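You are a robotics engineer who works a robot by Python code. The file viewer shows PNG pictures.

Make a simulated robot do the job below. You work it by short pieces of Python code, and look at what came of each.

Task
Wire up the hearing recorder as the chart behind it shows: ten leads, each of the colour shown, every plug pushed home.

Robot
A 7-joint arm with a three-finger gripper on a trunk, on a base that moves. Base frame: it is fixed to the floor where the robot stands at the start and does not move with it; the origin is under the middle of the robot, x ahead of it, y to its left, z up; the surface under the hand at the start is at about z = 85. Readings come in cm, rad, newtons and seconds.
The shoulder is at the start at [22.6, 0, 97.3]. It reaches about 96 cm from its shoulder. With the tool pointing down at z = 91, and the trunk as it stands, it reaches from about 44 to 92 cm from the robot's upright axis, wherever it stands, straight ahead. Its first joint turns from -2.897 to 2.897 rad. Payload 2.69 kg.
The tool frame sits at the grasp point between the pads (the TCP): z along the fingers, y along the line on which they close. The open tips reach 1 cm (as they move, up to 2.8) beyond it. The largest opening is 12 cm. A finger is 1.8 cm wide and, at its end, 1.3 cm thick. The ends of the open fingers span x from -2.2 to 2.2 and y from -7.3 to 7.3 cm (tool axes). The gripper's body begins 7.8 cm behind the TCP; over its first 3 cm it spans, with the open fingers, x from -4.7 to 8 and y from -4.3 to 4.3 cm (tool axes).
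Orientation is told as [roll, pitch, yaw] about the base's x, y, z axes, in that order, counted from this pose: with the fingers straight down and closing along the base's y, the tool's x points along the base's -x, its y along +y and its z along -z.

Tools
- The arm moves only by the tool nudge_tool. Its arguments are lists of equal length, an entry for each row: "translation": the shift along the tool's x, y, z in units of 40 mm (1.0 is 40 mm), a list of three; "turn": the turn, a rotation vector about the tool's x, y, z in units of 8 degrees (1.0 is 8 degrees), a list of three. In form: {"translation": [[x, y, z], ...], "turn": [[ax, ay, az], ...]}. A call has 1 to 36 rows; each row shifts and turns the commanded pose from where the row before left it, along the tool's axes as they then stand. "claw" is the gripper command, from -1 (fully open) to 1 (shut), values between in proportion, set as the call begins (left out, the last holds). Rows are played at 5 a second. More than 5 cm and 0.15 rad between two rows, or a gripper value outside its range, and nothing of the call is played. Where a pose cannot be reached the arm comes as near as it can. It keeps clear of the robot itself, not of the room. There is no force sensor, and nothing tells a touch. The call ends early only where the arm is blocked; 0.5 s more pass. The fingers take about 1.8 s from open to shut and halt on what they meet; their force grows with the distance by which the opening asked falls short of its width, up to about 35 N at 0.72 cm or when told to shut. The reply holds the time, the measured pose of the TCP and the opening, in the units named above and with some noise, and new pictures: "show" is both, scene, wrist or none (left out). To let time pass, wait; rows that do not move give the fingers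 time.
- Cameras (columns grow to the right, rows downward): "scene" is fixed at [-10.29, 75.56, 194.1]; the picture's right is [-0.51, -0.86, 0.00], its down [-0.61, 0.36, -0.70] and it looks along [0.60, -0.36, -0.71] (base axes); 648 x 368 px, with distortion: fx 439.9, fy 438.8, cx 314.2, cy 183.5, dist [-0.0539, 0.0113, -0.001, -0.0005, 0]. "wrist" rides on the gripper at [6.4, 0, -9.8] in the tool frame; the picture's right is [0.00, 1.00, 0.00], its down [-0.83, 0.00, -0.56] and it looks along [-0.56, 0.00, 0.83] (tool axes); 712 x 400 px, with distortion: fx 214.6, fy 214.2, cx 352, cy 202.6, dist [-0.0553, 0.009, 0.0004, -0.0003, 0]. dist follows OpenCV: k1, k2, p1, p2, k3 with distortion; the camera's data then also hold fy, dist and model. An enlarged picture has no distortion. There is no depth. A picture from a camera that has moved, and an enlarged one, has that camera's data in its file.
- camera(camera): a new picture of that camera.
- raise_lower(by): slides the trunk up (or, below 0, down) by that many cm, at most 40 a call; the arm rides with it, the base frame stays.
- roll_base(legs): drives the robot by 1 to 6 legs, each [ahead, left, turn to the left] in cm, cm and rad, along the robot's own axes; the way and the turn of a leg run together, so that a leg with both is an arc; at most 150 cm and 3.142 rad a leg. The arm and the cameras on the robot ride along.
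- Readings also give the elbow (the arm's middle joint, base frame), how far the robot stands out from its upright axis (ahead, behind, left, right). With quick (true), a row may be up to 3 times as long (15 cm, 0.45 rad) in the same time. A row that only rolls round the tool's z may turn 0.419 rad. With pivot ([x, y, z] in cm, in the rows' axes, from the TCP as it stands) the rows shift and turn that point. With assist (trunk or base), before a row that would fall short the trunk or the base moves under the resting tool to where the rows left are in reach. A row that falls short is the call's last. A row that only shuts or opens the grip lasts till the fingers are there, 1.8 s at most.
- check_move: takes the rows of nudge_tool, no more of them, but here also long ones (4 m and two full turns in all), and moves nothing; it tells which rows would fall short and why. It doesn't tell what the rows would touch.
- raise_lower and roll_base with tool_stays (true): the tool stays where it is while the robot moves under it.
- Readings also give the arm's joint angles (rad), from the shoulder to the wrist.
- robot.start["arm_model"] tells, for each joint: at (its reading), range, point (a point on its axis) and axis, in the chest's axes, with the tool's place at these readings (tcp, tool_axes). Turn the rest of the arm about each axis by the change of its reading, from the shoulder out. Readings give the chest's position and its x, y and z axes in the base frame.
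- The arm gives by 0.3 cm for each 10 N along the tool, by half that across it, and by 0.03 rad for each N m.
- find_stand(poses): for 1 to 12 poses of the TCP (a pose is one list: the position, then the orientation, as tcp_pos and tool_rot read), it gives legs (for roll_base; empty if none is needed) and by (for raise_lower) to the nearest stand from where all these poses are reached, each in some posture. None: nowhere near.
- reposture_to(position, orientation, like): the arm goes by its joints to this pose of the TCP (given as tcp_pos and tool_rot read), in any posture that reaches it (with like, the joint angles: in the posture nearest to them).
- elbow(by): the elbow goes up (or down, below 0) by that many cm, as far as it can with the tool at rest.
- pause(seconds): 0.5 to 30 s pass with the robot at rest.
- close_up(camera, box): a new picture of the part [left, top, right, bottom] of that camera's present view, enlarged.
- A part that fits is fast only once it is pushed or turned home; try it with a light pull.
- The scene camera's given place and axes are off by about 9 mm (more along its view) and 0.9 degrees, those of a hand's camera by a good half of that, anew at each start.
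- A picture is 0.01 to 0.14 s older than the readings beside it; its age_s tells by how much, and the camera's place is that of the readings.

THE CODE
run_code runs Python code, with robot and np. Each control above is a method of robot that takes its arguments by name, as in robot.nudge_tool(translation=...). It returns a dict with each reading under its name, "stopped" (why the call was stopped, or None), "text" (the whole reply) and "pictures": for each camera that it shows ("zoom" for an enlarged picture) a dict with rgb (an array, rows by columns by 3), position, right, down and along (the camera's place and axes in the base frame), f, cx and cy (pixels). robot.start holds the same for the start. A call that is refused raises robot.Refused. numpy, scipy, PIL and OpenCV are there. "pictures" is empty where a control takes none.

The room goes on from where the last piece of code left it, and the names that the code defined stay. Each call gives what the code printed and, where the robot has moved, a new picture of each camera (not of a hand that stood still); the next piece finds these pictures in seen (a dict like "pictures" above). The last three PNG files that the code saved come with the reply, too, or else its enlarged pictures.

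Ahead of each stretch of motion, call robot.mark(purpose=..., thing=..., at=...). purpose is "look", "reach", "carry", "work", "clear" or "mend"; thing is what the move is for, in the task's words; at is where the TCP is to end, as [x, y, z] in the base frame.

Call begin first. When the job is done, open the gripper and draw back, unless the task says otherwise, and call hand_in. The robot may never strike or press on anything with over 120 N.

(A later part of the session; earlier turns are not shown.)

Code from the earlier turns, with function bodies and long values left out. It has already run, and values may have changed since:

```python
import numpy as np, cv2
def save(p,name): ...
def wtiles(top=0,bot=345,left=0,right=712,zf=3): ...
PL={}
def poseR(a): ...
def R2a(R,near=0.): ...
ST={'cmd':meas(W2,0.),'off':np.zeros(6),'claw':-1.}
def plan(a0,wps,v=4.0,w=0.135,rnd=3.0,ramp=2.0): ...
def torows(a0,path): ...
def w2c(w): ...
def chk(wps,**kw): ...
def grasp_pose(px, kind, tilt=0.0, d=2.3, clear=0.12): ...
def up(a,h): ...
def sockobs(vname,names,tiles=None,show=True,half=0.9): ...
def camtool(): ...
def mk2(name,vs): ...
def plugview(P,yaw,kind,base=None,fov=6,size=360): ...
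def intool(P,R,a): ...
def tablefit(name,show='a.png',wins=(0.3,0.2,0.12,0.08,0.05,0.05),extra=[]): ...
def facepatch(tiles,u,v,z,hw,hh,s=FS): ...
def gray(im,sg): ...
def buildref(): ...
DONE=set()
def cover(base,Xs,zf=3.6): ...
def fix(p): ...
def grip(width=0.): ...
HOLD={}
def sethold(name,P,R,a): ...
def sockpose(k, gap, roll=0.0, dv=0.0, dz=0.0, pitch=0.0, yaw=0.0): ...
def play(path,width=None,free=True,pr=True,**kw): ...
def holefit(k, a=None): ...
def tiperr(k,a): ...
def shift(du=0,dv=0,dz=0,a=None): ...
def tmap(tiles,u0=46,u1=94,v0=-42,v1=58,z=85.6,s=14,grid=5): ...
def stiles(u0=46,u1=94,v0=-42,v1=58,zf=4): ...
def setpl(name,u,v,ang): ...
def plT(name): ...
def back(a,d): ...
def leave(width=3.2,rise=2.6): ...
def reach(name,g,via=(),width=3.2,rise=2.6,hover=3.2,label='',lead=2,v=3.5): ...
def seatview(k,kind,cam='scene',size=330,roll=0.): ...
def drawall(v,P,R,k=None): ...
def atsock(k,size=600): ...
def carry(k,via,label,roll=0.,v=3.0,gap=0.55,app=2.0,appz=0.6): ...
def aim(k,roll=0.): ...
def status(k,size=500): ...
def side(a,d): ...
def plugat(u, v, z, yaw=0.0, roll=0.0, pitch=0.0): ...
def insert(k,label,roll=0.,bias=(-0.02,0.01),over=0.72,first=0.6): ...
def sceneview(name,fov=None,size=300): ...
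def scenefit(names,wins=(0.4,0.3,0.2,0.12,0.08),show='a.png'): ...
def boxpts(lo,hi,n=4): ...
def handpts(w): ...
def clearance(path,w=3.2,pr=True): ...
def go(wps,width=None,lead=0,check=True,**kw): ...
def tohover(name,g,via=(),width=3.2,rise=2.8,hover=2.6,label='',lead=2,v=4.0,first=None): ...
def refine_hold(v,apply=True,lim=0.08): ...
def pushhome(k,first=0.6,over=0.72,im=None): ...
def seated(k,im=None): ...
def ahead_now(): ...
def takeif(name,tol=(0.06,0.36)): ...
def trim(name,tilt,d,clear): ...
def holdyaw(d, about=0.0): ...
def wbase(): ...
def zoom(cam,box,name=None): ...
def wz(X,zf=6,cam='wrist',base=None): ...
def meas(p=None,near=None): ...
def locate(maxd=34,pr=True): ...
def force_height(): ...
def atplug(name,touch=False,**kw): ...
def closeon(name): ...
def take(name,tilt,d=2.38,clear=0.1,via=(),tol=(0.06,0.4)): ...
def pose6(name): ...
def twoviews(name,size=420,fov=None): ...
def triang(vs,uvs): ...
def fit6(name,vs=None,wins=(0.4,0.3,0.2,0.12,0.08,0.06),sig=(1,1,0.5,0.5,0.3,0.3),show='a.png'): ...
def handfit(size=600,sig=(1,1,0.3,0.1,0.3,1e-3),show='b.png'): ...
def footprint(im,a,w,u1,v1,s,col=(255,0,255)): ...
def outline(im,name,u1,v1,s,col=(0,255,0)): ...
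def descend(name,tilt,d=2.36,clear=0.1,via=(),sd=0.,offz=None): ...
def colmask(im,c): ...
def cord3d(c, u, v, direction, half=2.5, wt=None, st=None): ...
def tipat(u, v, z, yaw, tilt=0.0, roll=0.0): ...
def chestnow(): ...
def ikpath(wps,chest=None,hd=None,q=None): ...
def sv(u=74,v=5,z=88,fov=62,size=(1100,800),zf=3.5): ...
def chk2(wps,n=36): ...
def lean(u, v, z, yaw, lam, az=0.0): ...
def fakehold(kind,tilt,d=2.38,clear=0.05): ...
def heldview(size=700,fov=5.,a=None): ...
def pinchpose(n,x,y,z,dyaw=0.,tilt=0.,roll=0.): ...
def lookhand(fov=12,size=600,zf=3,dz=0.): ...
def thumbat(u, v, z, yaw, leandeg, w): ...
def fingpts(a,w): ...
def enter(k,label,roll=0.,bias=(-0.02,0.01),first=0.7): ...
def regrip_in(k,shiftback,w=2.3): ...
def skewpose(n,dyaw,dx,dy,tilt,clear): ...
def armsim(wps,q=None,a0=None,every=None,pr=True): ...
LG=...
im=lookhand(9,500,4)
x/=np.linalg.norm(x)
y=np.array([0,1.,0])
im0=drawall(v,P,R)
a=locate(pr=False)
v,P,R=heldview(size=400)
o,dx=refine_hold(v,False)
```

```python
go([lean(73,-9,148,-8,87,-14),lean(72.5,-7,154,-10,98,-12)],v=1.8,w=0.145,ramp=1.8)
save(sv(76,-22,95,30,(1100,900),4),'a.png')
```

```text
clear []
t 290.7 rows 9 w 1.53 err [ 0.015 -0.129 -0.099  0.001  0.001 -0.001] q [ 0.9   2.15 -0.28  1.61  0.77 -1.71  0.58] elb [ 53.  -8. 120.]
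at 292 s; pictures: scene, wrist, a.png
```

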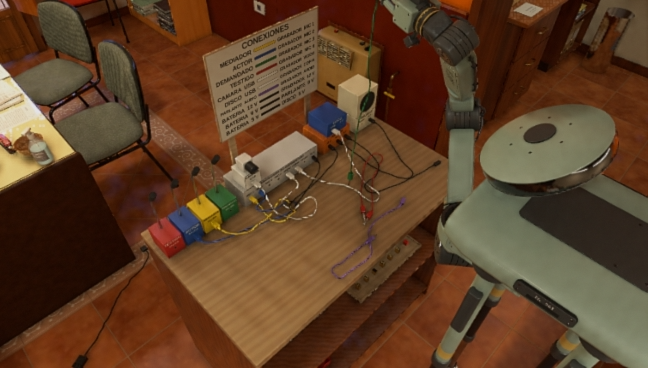

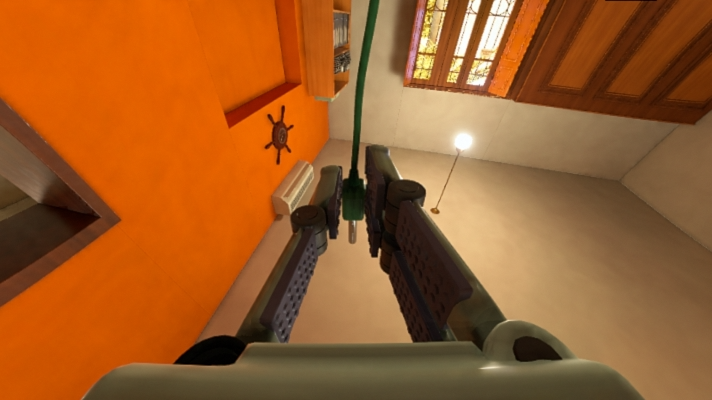

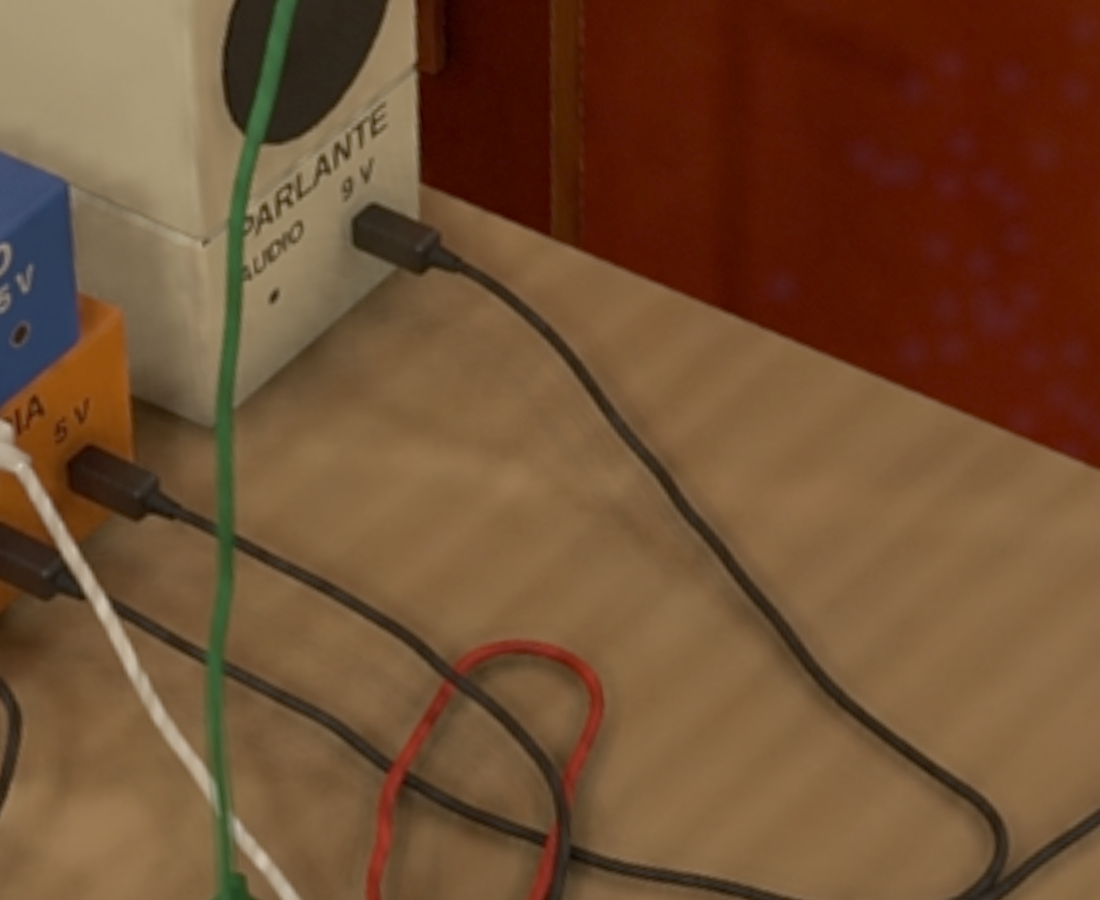

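```python
v=sv(72,-6,95,30,(900,900),4); save(v,'a.png')
LD=[lean(68,12,155,8,98,18),lean(65,36,154,30,96,42),lean(66,47,149,40,88,50),lean(62,44,137,35,72,48),lean(60,35,124,25,55,42),lean(64,25,110,12,36,30),lean(74,19,98,2,18,15),plugat(83.5,16.8,92.5,0,0.1)]
armsim(LD); print(chk2(LD))
```

```text
[ 65.  11. 155.] [ 0.26  2.16 -0.18  1.59  0.66 -1.84  0.67] err 0.00 elbow [ 59.  -7. 120.] wrist [ 43.   4. 151.]
[ 63.  34. 154.] [-0.19  2.15 -0.41  1.44  0.67 -1.61  0.79] err 0.00 elbow [ 59.   7. 120.] wrist [ 46.  18. 151.]
[ 64.  45. 149.] [-0.35  2.11 -0.54  1.3   0.74 -1.52  0.73] err 0.00 elbow [ 58.  12. 118.] wrist [ 49.  27. 150.]
[ 60.  42. 138.] [-0.33  2.01 -0.52  1.57  0.86 -1.89  0.94] err 0.00 elbow [ 61.  11. 115.] wrist [ 45.  25. 145.]
[ 58.  33. 126.] [ 0.02  2.   -0.57  1.88  1.37 -2.01  1.36] err 0.00 elbow [ 63.   1. 115.] wrist [ 44.  21. 139.]
[ 63.  24. 112.] [ 0.34  1.87 -0.67  2.08  1.68 -2.01  1.56] err 0.00 elbow [ 64.  -9. 111.] wrist [ 51.  17. 131.]
[ 73.  19. 101.] [ 0.47  1.69 -0.94  1.95  1.62 -2.01  1.43] err 0.00 elbow [ 64. -14. 104.] wrist [ 66.  17. 123.]
[80. 17. 95.] [ 0.47  1.58 -1.03  1.69  1.59 -1.97  1.22] err 0.00 elbow [ 65. -14. 100.] wrist [ 78.  14. 118.]
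every row is in reach
at 298 s; pictures: scene, wrist, a.png
```

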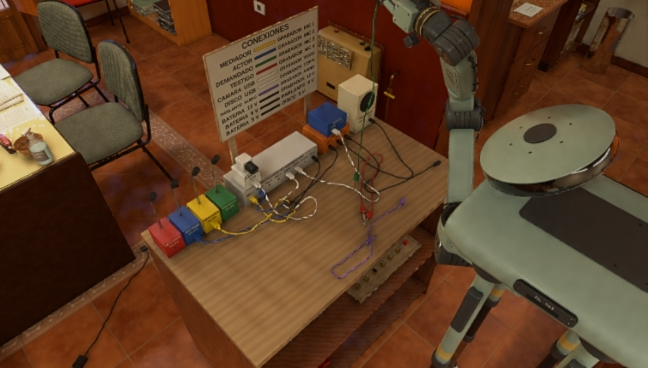

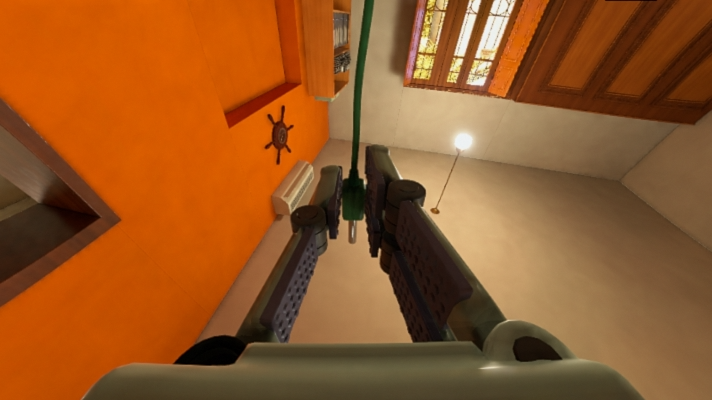

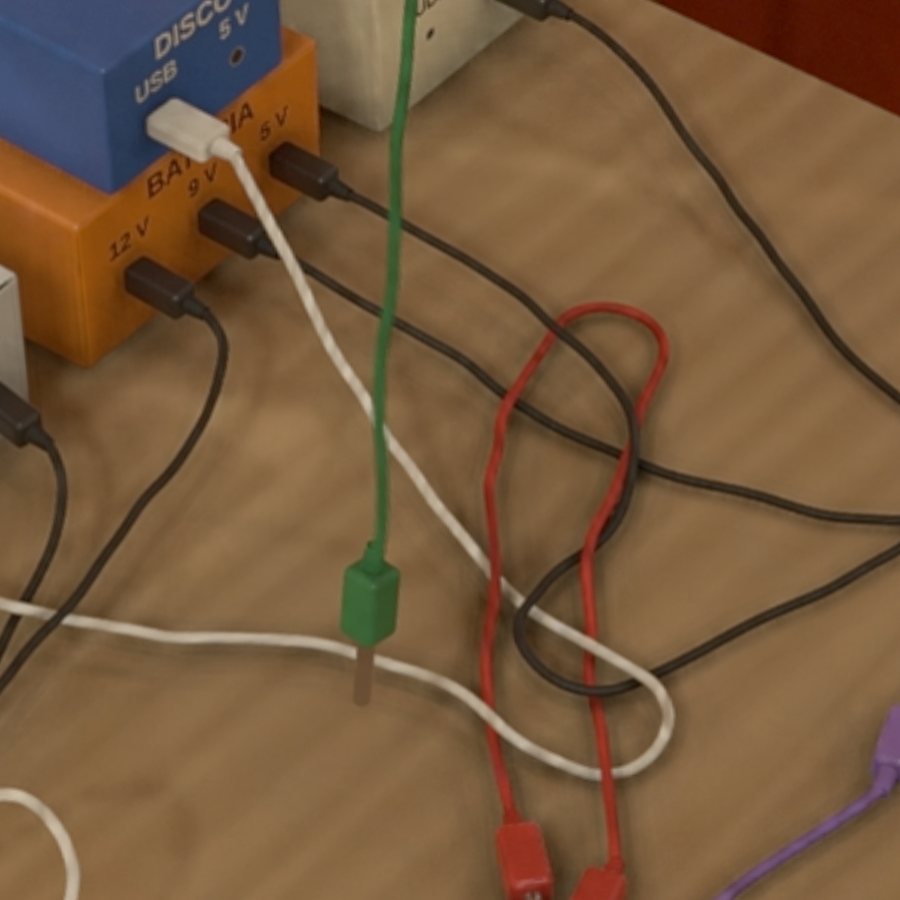

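```python
LD=[lean(66,8,155.5,4,100,12),lean(65,32,155,26,98,38),lean(70,49,151,40,92,50),lean(63,44,141,38,80,50),lean(57.5,35,131,30,67,46),lean(58,25,120,18,53,36),lean(66,18,108,6,34,22),lean(76,16.5,98,1,17,12),plugat(86,16.4,93.2,0,0.1)]
r=chk2(LD); print(r); armsim(LD)
if r.startswith('every row'):
    robot.mark(purpose='carry',thing='green lead to MIC 3',at=sockpose('M3',0.55,0.1)[:3].tolist())
    go(LD,v=[3.0,3.4,3.0,3.2,3.4,3.6,3.6,3.4,2.6],ramp=2.5); a=locate()
    save(tmap(stiles(48,95,-42,60),48,95,-42,60,s=14),'a.png')
```

```text
every row is in reach
[ 63.   7. 155.] [ 0.12  2.16 -0.1   1.64  0.4  -1.98  0.46] err 0.00 elbow [ 59.  -3. 120.] wrist [ 41.   3. 151.]
[ 63.  30. 155.] [-0.29  2.12 -0.31  1.49  0.48 -1.73  0.66] err 0.00 elbow [ 59.   9. 119.] wrist [ 44.  16. 151.]
[ 68.  47. 151.] [-0.5   2.05 -0.45  1.17  0.54 -1.42  0.57] err 0.00 elbow [ 58.  16. 117.] wrist [ 53.  29. 150.]
[ 61.  42. 141.] [-0.45  1.94 -0.4   1.57  0.63 -1.86  0.75] err 0.00 elbow [ 60.  15. 113.] wrist [ 46.  24. 146.]
[ 56.  33. 132.] [-0.06  2.03 -0.46  1.88  1.21 -2.01  1.25] err 0.00 elbow [ 62.   3. 116.] wrist [ 41.  18. 141.]
[ 56.  24. 122.] [ 0.33  2.   -0.43  2.11  1.64 -2.01  1.55] err 0.00 elbow [ 62.  -9. 115.] wrist [ 41.  13. 136.]
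[ 65.  17. 110.] [ 0.54  1.84 -0.65  2.15  1.73 -2.01  1.55] err 0.00 elbow [ 62. -16. 109.] wrist [ 52.  12. 130.]
[ 75.  16. 101.] [ 0.52  1.7  -0.95  1.9   1.62 -2.    1.36] err 0.00 elbow [ 64. -15. 104.] wrist [ 68.  15. 123.]
[83. 16. 96.] [ 0.46  1.62 -1.05  1.59  1.58 -1.95  1.14] err 0.00 elbow [ 65. -13. 101.] wrist [ 81.  14. 119.]
clear [(('fing', 'lens'), 5.54, 44), (('bump', 'lens'), 5.86, 44), (('palm', 'lens'), 6.18, 44)]
t 311.3 rows 45 w 1.53 err [ 0.335 -0.085 -0.054 -0.001  0.003  0.001] q [ 0.55  1.82 -1.26  1.59  1.79 -1.73  1.11] elb [ 65.   1. 107.]
loc n=13 rms 0.009 d [-0.25  0.12  0.01] sd [0.03 0.02 0.03] | T [82.96 16.15 95.47] -cmd [ 0.055 -0.027 -0.049 -0.002  0.003  0.002]
at 311 s; pictures: scene, wrist, a.png
```

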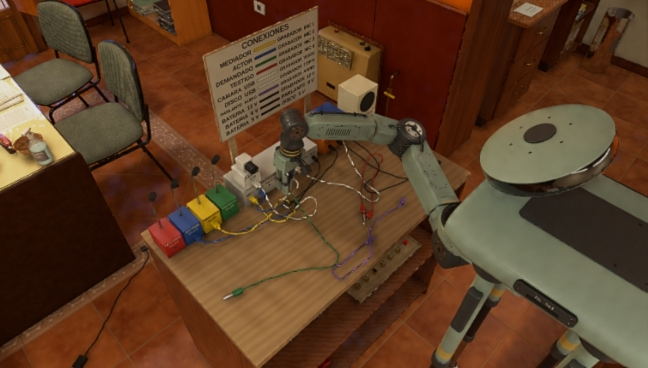

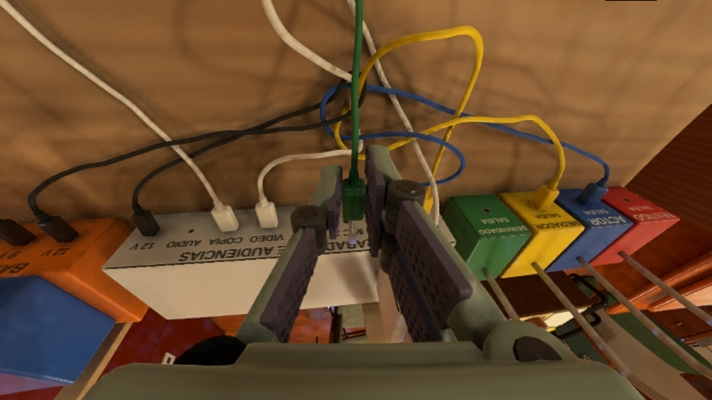

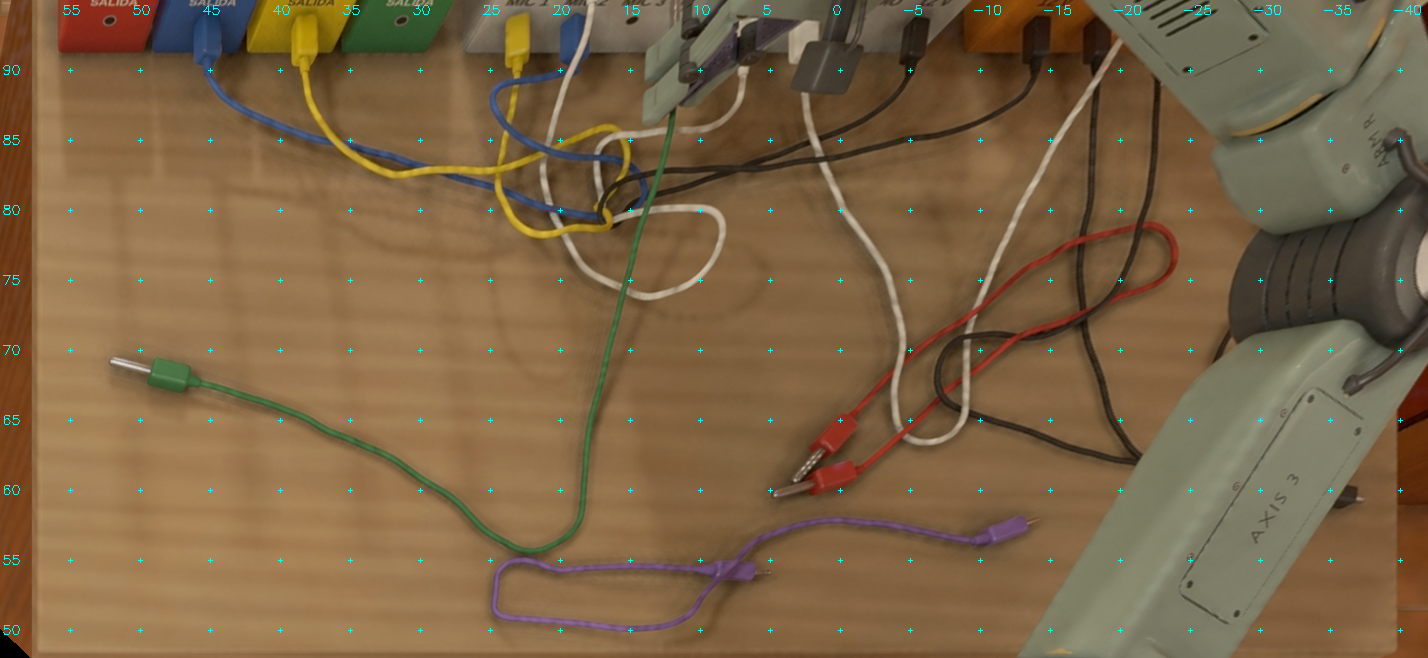

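```python
_cm=colmask
def colmask(im,c):
    f=im.astype(float)+1; r,g,b=f[...,0],f[...,1],f[...,2]
    if c=='Y': return (r>b*3.2)&(g>b*2.4)&(g>r*0.68)
    if c=='W': return (b>r*0.68)&(g>r*0.8)&(r>120)&(r>g)
    if c=='K': return (r<75)&(b>r*0.55)&(b<r*1.1)&(g<r*1.1)
    return _cm(im,c)
for c_,u,v_ in (('Y',83,19.5),('Y',83,21),('W',83,11),('W',83,13),('B',81.5,19),('K',80,10),('K',81,3),('K',82.5,0)):
    print(c_,v_,cord3d(c_,u,v_,90,half=3))
save(tmap(wtiles(),74,93,0,28,z=88.3,s=40,grid=1),'a.png')
```

```text
Y 19.5 [array([82.7 , 19.5 , 89.73])]
Y 21 [array([82.96, 21.  , 88.17])]
W 11 []
W 13 []
B 19 [array([82.76, 19.  , 87.04]), array([79.25, 19.  , 86.27])]
K 10 [array([81.23, 10.  , 88.16]), array([82.  , 10.  , 87.03])]
K 3 []
K 0 [array([82.94, -0.  , 87.33])]
at 311 s; pictures: a.png
```

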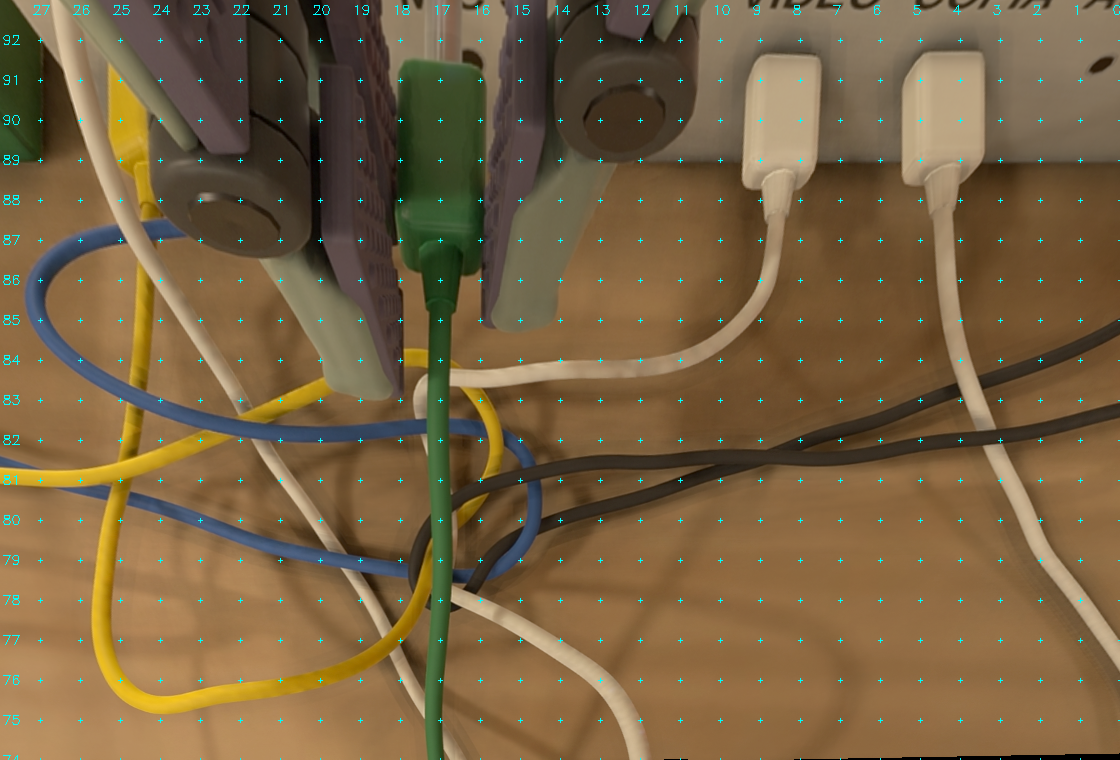

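```python
RL=0.1; ST['off']=np.r_[0.03,-0.06,0,0,0,0]
pre=sockpose('M3',0.5,RL); clearance([sockpose('M3',-2.95,RL)],2.5)
go([up(sockpose('M3',0.6,RL),2.2),pre],v=[2.0,1.2],ramp=1.6); atsock('M3'); o=refine_hold(ST['v'],False)
```

```text
clear [(('fing', 'rec'), 0.63, 0), (('fing', 'cam'), 0.98, 0), (('palm', 'lens'), 1.34, 0)]
clear [(('palm', 'lens'), 3.55, 5), (('bump', 'cam'), 3.77, 5), (('fing', 'rec'), 4.08, 5)]
t 312.9 rows 6 w 1.53 err [ 0.113 -0.014  0.03  -0.     0.003  0.002] q [ 0.54  1.74 -1.32  1.58  1.7  -1.68  1.08] elb [ 65.   2. 104.]
loc n=15 rms 0.009 d [-0.03  0.06  0.01] sd [0.02 0.01 0.02] | T [85.1  16.15 90.47] -cmd [ 0.076  0.025  0.044 -0.003  0.003  0.002]
hole [ 0.034  0.024 -0.002  0.003] tip [-0.427  0.059  0.063]
pin dy [np.float64(-0.004), np.float64(-0.014)] body front dx -0.002
at 313 s; pictures: scene, wrist, a.png
```

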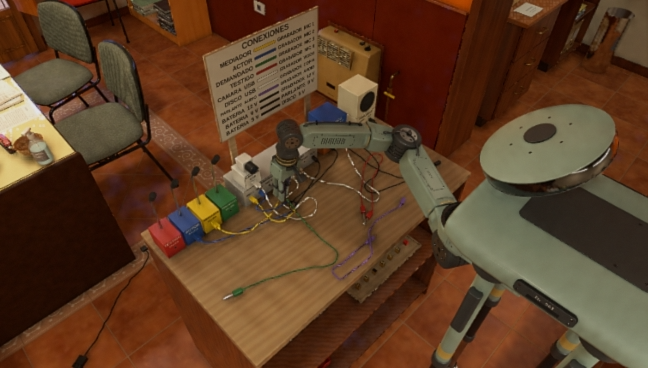

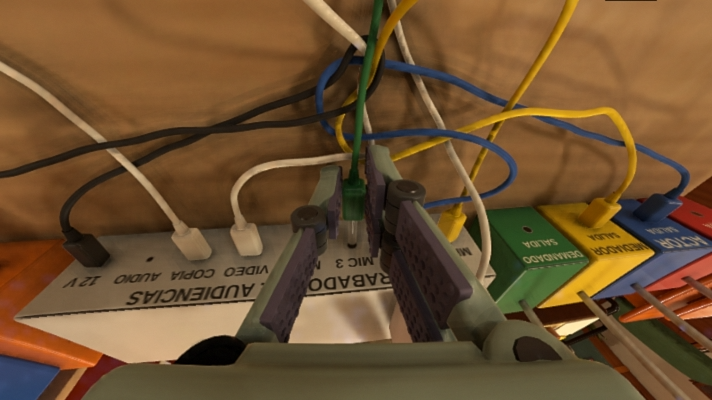

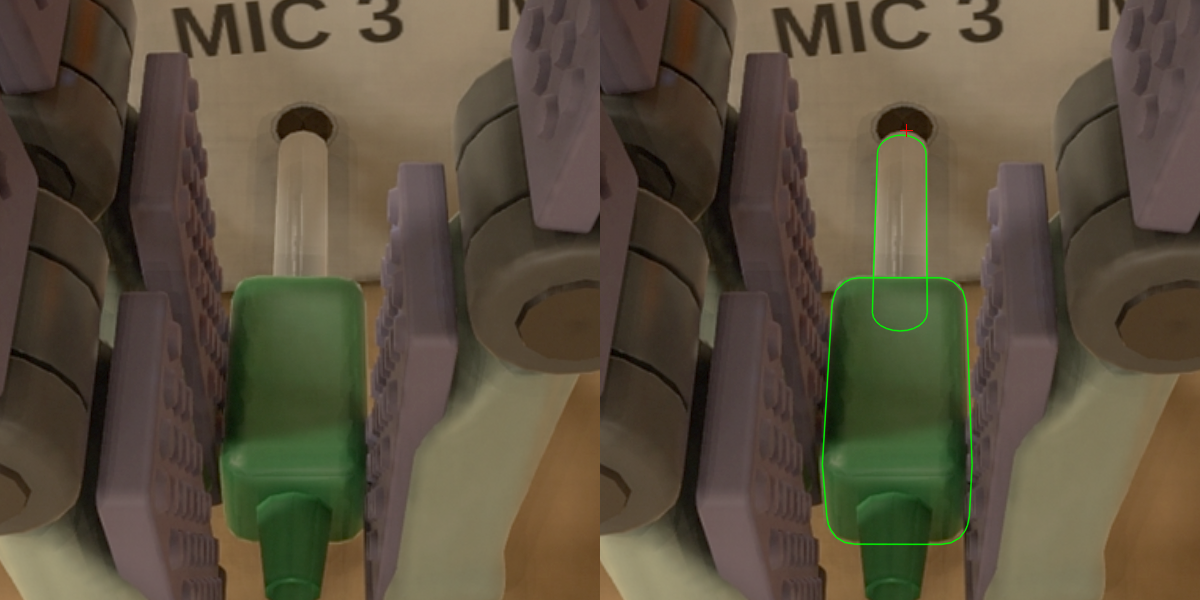

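```python
ok=insert('M3','green lead into MIC 3',roll=RL,bias=(-0.01,-0.02),first=0.7,over=0.75); print(ok,len(DONE))
setpl('Gb',68.6,49.3,78); scenefit(['Gb'],show='b.png',wins=(0.6,0.4,0.3,0.2,0.12,0.08))
```

```text
trim v -0.025 z -0.039
pin dy [np.float64(0.0), np.float64(-0.01)] body front dx -0.018
entered [ 0.669  0.031 -0.059] +dx 0.67
t 316.3 rows 9 w 1.53 err [0.33  0.11  0.027 0.004 0.005 0.005] q [ 0.48  1.75 -1.34  1.44  1.69 -1.68  0.98] elb [ 65.   3. 104.]
loc n=13 rms 0.010 d [-0.11 -0.04 -0.06] sd [0.02 0.02 0.02] | T [88.52 16.1  90.35] -cmd [ 0.229  0.057 -0.034  0.003  0.005  0.006]
pin dy [np.float64(0.02), np.float64(0.14)] body front dx 0.054
tip [ 2.99   0.059 -0.061] gap to face -0.037
True 14
Gb [68.442 49.332 75.72 ] moved [-0.161 -0.009 -0.04 ] res 0.018
at 316 s; pictures: scene, wrist, a.png, b.png
```

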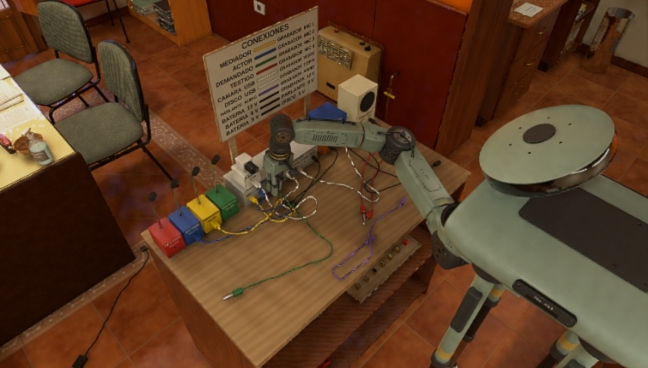

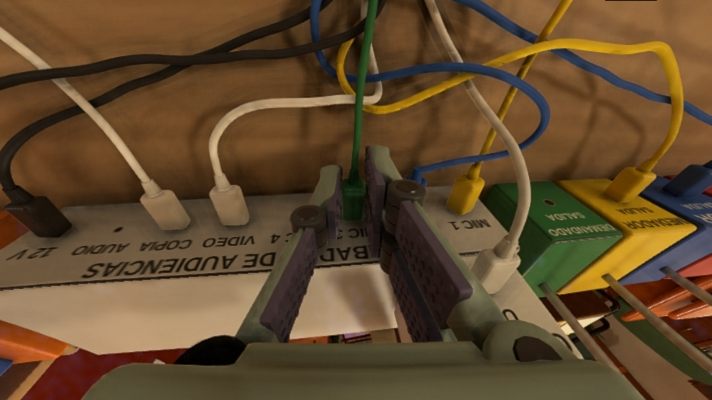

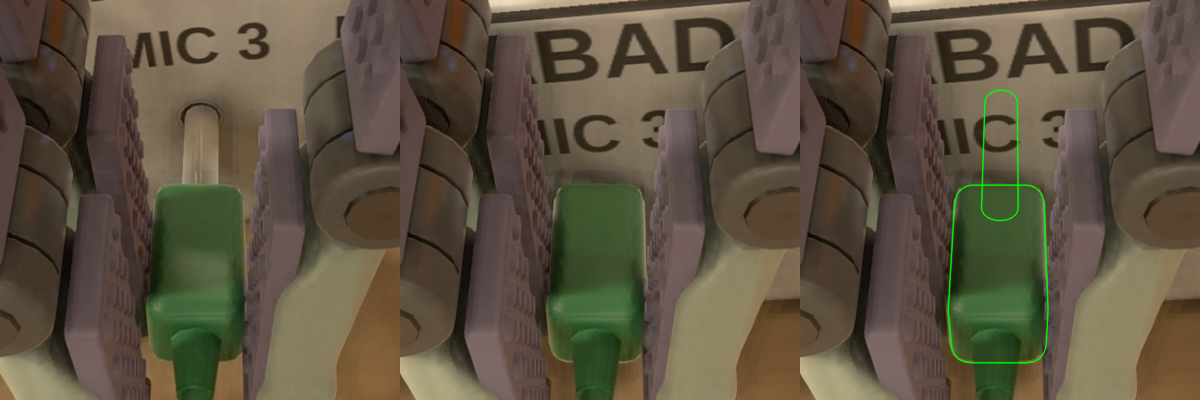

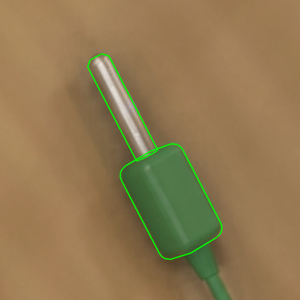

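```python
g=grasp_pose(PL['Gb'],'jack',tilt=0.11,d=2.38,clear=0.1); c=ST['cmd']+ST['off']
first=shift(-1.0,-0.25,2.4,a=c); via=[tipat(82,15.3,92.8,2,6,4),tipat(73.5,21,93,18,6,0),tipat(68.5,41,90.5,62,6,0)]
print(chk2([first]+via+[up(g,2.6),g]))
ST['off']=np.r_[0.03,-0.08,0,0,0,0]
tohover('Gb',g,via=via,width=2.5,first=first,label='green lead, second plug')
take('Gb',0.11,2.38,-0.03)
```

```text
every row is in reach
clear [(('fing', 'rec'), 1.04, 0), (('fing', 'cam'), 1.4, 0), (('palm', 'lens'), 1.45, 0)]
t 320.3 rows 17 w 2.49 err [ 0.062 -0.022 -0.163  0.002 -0.006 -0.005] q [-0.18  1.78 -1.38  1.41  1.71 -1.7   0.29] elb [ 61.  26. 106.]
loc n=3 rms 0.012 d [-0.19 -0.12 -0.05] sd [0.13 0.13 0.07] | T [67.63 46.65 90.5 ] -cmd [-0.095 -0.198 -0.221  0.002 -0.007 -0.004]
Gb moved [ 0.055 -0.14   0.004] res 0.011
[68.46  49.183 75.942]
clear []
t 321.5 rows 5 w 2.49 err [ 0.127  0.02  -0.068  0.003 -0.002 -0.005] q [-0.16  1.74 -1.39  1.44  1.68 -1.67  0.29] elb [ 61.  25. 104.]
loc n=3 rms 0.013 d [-0.17 -0.09  0.05] sd [0.13 0.12 0.06] | T [67.91 46.64 88.03] -cmd [-0.008 -0.113 -0.022  0.003 -0.003 -0.005]
Gb moved [-0.057 -0.009 -0.003] res 0.012
plug in tool [-2.336  0.15   2.547] yaw -0.005
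ahead 0.11 lowest corner 0.01
hold [-2.336  0.15   2.547] ypr [-0.005  0.107  0.005]
pin dy [np.float64(0.004), np.float64(0.002)] body front dx -0.014
t 322.5 width 1.52 None
hold [-2.403  0.123  2.496] ypr [-0.006  0.108  0.004]
hand moved [-0.023 -0.064 -0.06 ]
pin dy [np.float64(-0.02), np.float64(-0.036)] body front dx -0.054
at 323 s; pictures: scene, wrist, a.png
```

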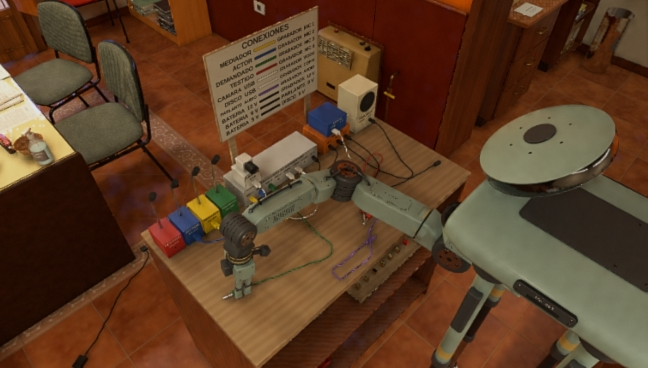

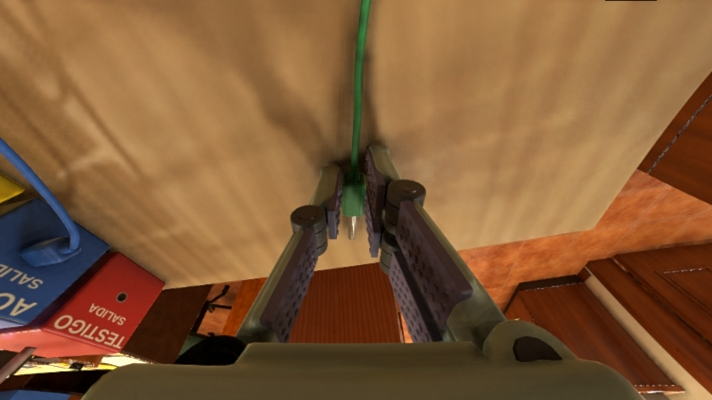

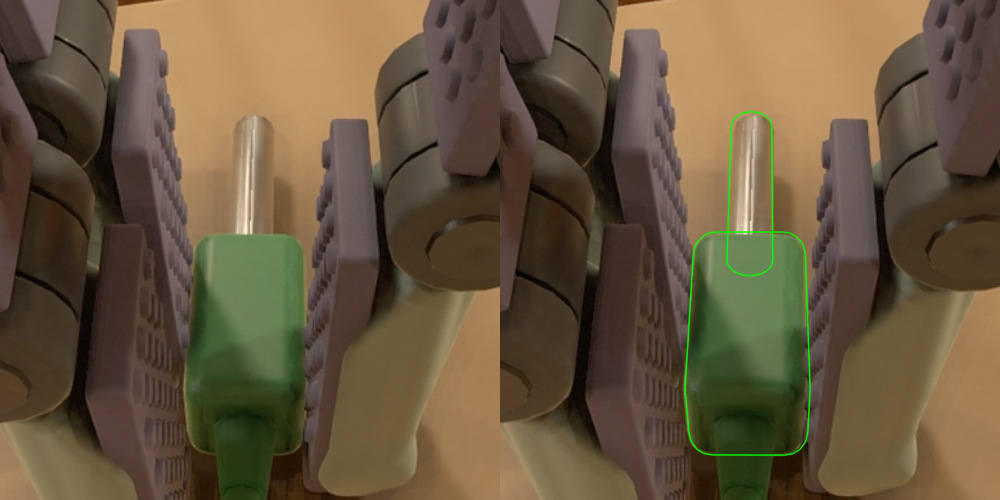

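```python
HOLD['p']=HOLD['p']-0.09*HOLD['R'][:,2]; v,P,R=heldview(size=400); o,dx=refine_hold(v,False); HOLD['p']=HOLD['p']+dx*HOLD['R'][:,0]; HOLD['dx0']=0.; print(HOLD['p'])
ST['off']=np.r_[0.0,-0.08,0,0,0,0]
via=[plugat(69.3,49,88.6,72),plugat(77,41,91.8,30),plugat(85,33.5,91.8,4)]
r=chk2(via+[sockpose('DEM',0.55),sockpose('DEM',-3.7)]); print(r); clearance([sockpose('DEM',-2.95)],2.5)
if r.startswith('every row'):
    carry('DEM',via,'green lead to DEMANDADO',v=3.0,app=0.3,appz=1.6)
    o=refine_hold(ST['v'],False)
```

```text
pin dy [np.float64(-0.016), np.float64(-0.032)] body front dx 0.018
[-2.411 -0.02   2.588]
every row is in reach
clear [(('fing', 'mics'), 0.18, 0), (('bump', 'necks'), 1.41, 0), (('wrist', 'necks'), 2.49, 0)]
clear [(('fing', 'mics'), 3.68, 14), (('bump', 'necks'), 4.91, 14), (('palm', 'lens'), 5.26, 14)]
t 326.0 rows 15 w 1.52 err [ 0.265 -0.162  0.019  0.004  0.004 -0.004] q [ 0.06  1.82 -1.47  1.21  1.66 -1.71  1.16] elb [ 64.  18. 107.]
loc n=13 rms 0.010 d [-0.22  0.15  0.01] sd [0.02 0.01 0.03] | T [85.43 32.38 90.44] -cmd [ 0.022 -0.085  0.027  0.002  0.004 -0.005]
hole [ 0.027  0.01  -0.003  0.003] tip [-0.521 -0.01   0.048]
pin dy [np.float64(0.002), np.float64(-0.01)] body front dx -0.05
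at 326 s; pictures: scene, wrist, a.png
```

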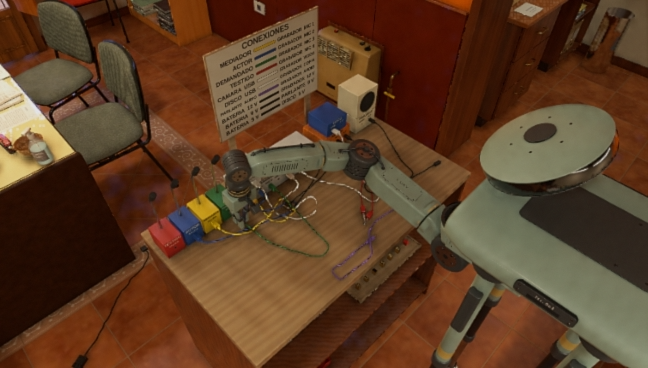

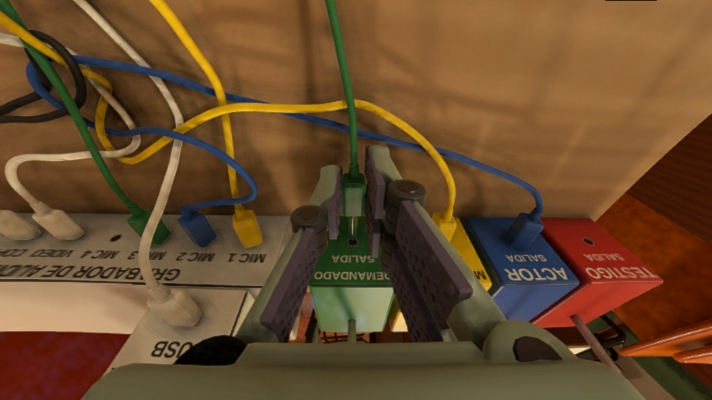

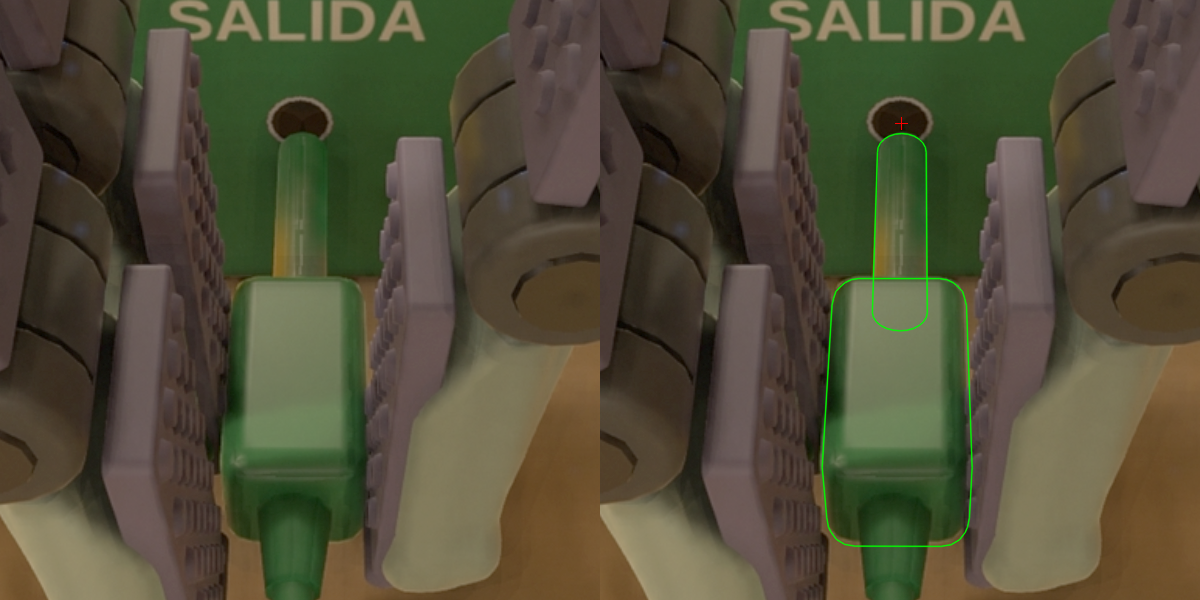

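```python
ok=insert('DEM','green lead into DEMANDADO',bias=(-0.01,0.0),first=0.7,over=0.75); print(ok,len(DONE))
save(tmap(stiles(52,86,-30,10,zf=6),52,86,-30,10,s=30,grid=2),'b.png')
```

```text
trim v 0.037 z -0.039
pin dy [np.float64(0.0), np.float64(-0.118)] body front dx -0.006
entered [0.748 0.031 0.003] +dx 0.74
t 329.2 rows 9 w 1.52 err [ 0.151 -0.105 -0.089  0.004 -0.     0.   ] q [ 0.    1.81 -1.49  1.03  1.65 -1.7   1.04] elb [ 63.  20. 107.]
loc n=9 rms 0.011 d [-0.01  0.09  0.13] sd [0.02 0.02 0.02] | T [88.9  32.44 90.44] -cmd [ 0.117 -0.029  0.039  0.002 -0.     0.001]
pin dy [np.float64(0.122), np.float64(0.15)] body front dx 0.038
tip [ 2.927  0.059 -0.   ] gap to face -0.014
True 15
at 329 s; pictures: scene, wrist, a.png, b.png
```

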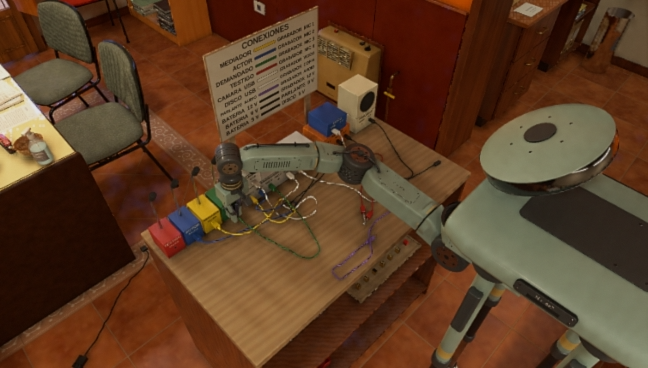

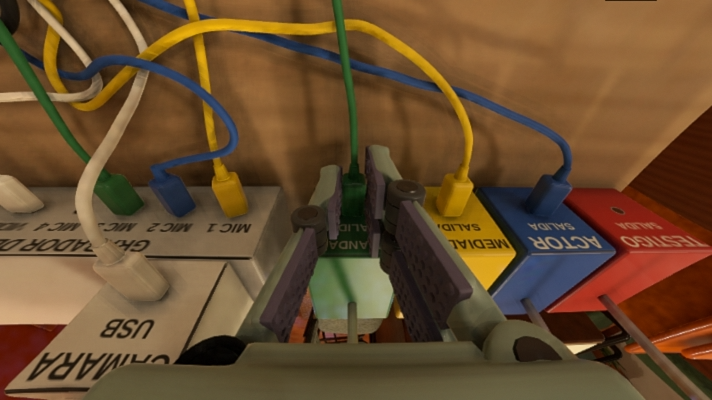

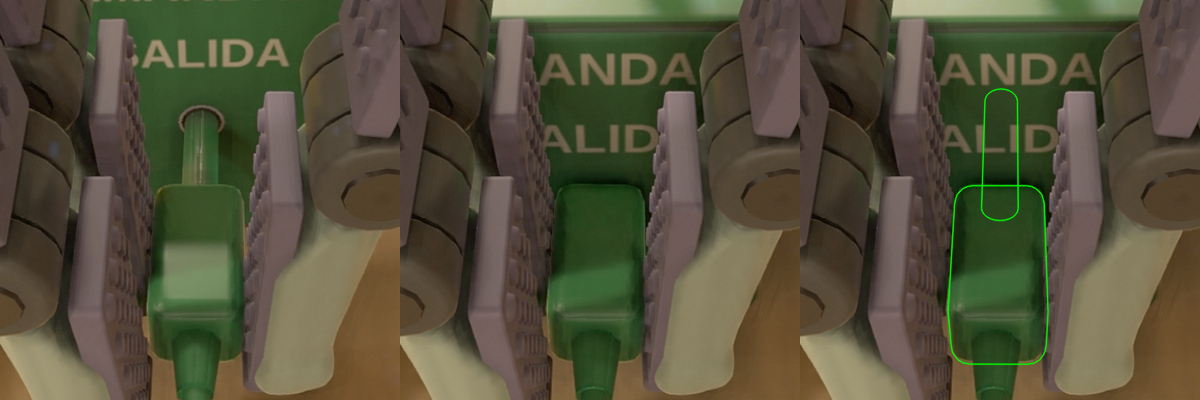

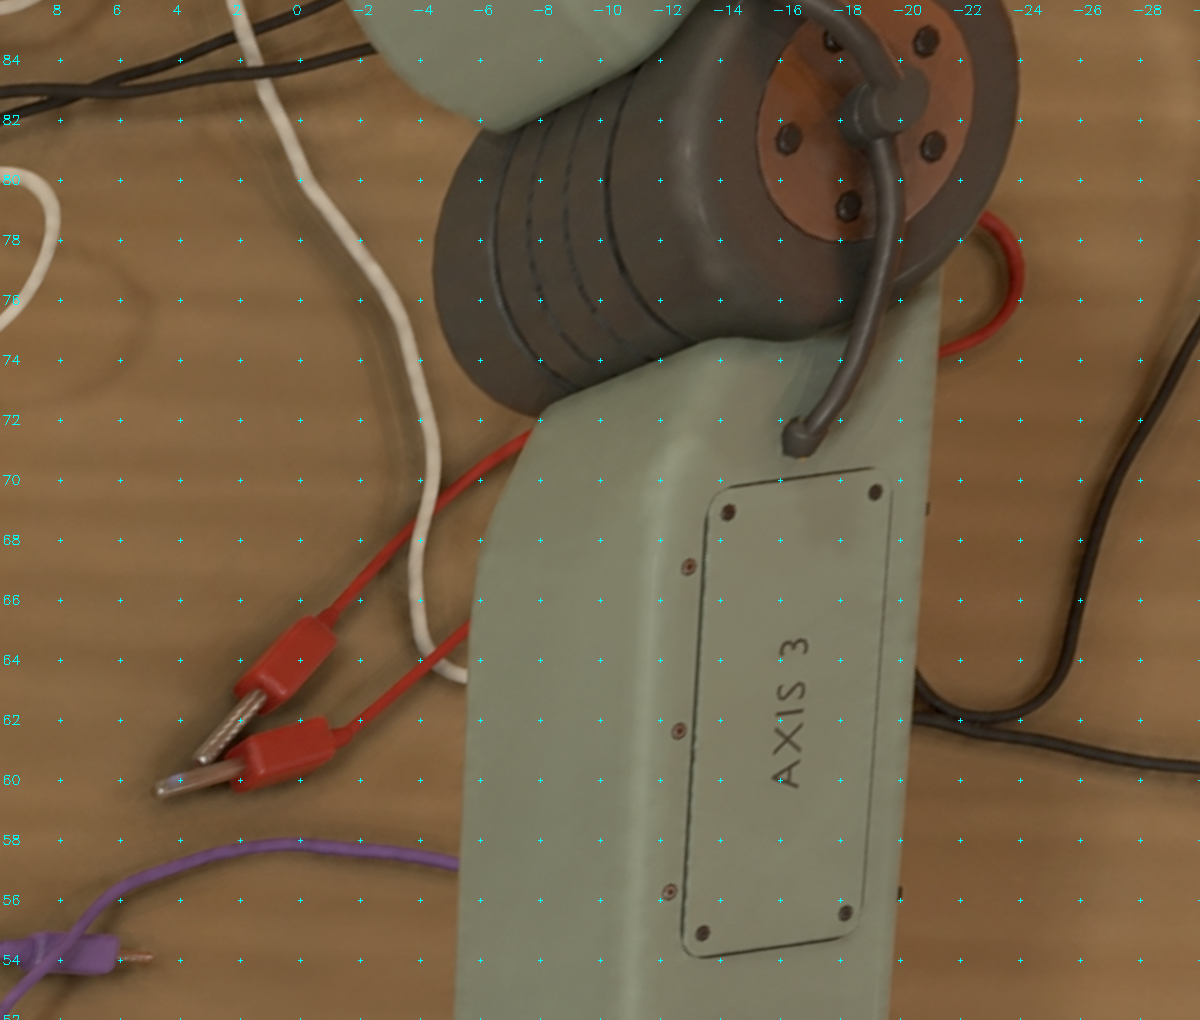

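```python
c=ST['cmd']+ST['off']; gR=tipat(76.3,-14.0,85.2,-60)
wps=[shift(-0.9,0,2.5,a=c),tipat(79,30,94,-5,5),tipat(73.5,10,94.5,-35,2),tipat(75,-12,92.5,-58),up(gR,4.2)]
print(chk2(wps+[gR]))
ST['off']=np.r_[0.05,-0.06,0,0,0,0]
robot.mark(purpose='reach',thing='red lead, raised stretch of its cord',at=gR[:3].tolist())
go(wps,width=2.3,lead=2,v=[1.8,3.6,4.4,4.2,2.2],ramp=1.8); a=locate()
for u,v_,d in ((72.7,-9,-52),(74,-10.8,-52),(75.3,-12.5,-55),(76.4,-14.2,-62),(77.3,-16,-68),(77.8,-17.5,-72),(78.5,-20,-78),(77,-23.7,180)):
    print((u,v_),cord3d('R',u,v_,d,half=1.8))
img=tmap(wtiles(),64,86,-26,-1,z=85.7,s=40,grid=1); footprint(img,gR,1.6,86,-1,40); save(img,'a.png')
```

```text
every row is in reach
clear [(('fing', 'mics'), 0.46, 0), (('bump', 'necks'), 1.64, 0), (('wrist', 'necks'), 2.69, 0)]
t 333.8 rows 20 w 2.27 err [ 0.112 -0.147  0.026  0.001  0.002  0.008] q [ 1.25  1.85 -1.31  1.8   1.9  -1.74  1.66] elb [ 52. -19. 108.]
loc n=3 rms 0.002 d [-0.14  0.11  0.06] sd [0.03 0.04 0.04] | T [ 76.19 -13.99  92.28] -cmd [-0.06  -0.081  0.084  0.     0.002  0.008]
(72.7, -9) [array([72.47, -9.18, 87.35])]
(74, -10.8) [array([ 73.88, -10.89,  87.16])]
(75.3, -12.5) [array([ 75.22, -12.55,  86.54])]
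(76.4, -14.2) [array([ 76.23, -14.29,  86.66])]
(77.3, -16) [array([ 77.24, -16.02,  86.19])]
(77.8, -17.5) [array([ 77.84, -17.49,  85.8 ])]
(78.5, -20) []
(77, -23.7) []
at 334 s; pictures: scene, wrist, a.png
```

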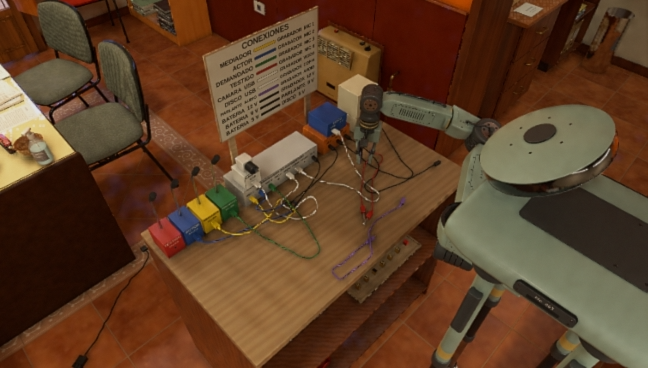

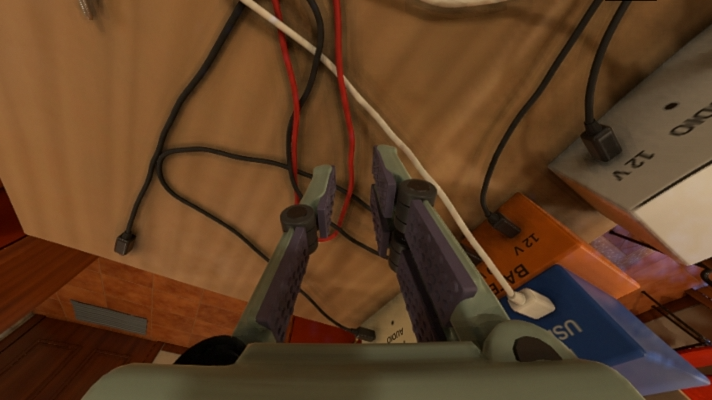

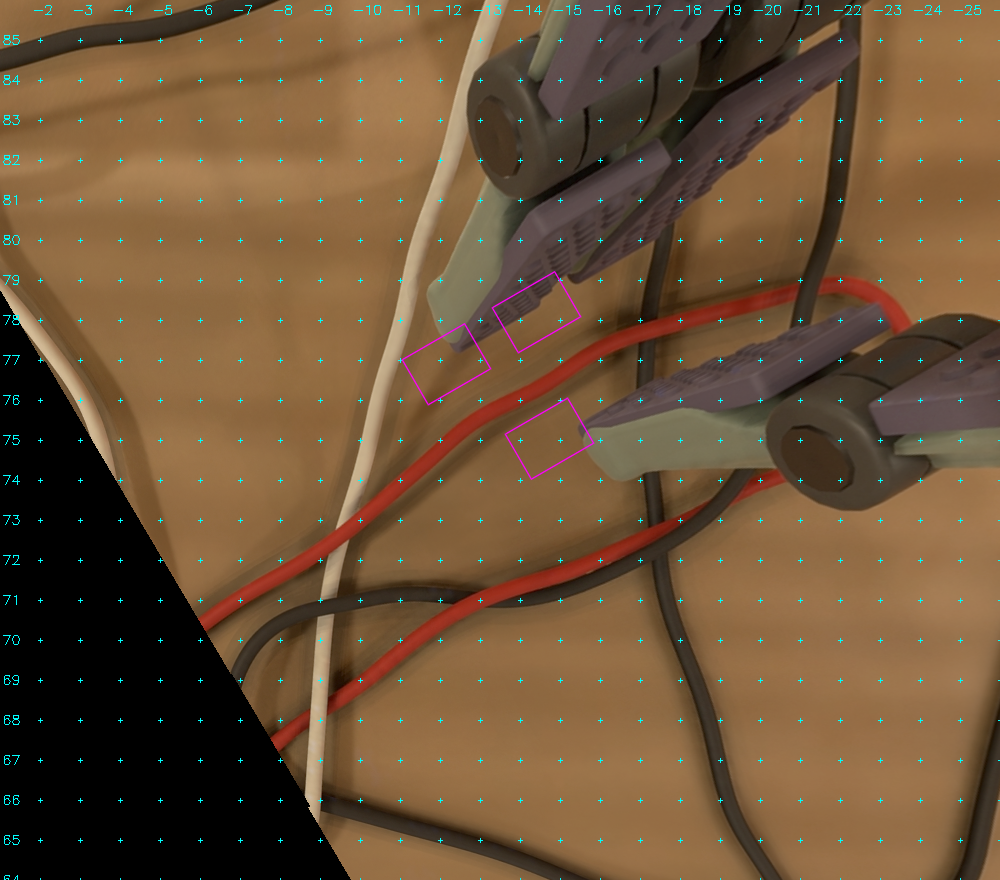

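```python
ST['off']=np.r_[(ST['loc']-ST['cmd'])[:3]*[1,1,0.5],0,0,0]
gR=tipat(76.28,-14.35,85.22,-60); yw=-60
LR=[lean(76.3,-14.4,91,yw,4,-18),lean(76.8,-15,100,yw,18,-18),lean(77.5,-16,110,yw,33,-18)]
LR2=[lean(76,-16,122,yw,50,-18),lean(74,-15,134,yw,66,-18),lean(73,-14,143,yw,80,-18)]
r=chk2([gR]+LR+LR2); print(r)
go([up(gR,2.0),gR],width=1.6,v=[1.6,0.9],ramp=1.3); grip(0.); w=ST['last']['width']; a=locate(pr=False); im0=lookhand(8,500,4)
if 0.12<w<0.55:
    robot.mark(purpose='carry',thing='red lead (drawn out of the pile)',at=LR[-1][:3].tolist())
    go(LR,v=[2,2.4,2.2],ramp=1.8); a=locate(pr=False)
    save(np.hstack([im0,lookhand(8,500,4)]),'b.png')
save(sv(72,-10,93,28,(1100,900),4),'a.png')
```

```text
every row is in reach
clear []
t 335.1 rows 5 w 1.59 err [ 0.128 -0.132  0.015 -0.001  0.003  0.007] q [ 1.26  1.79 -1.38  1.84  1.84 -1.69  1.67] elb [ 52. -20. 106.]
t 336.1 width 0.21 None
clear []
t 339.1 rows 13 w 0.21 err [ 0.056 -0.138 -0.106 -0.003  0.003 -0.004] q [ 1.4   1.99 -0.89  1.85  1.72 -1.71  1.66] elb [ 46. -20. 114.]
at 341 s; pictures: scene, wrist, b.png, a.png
```

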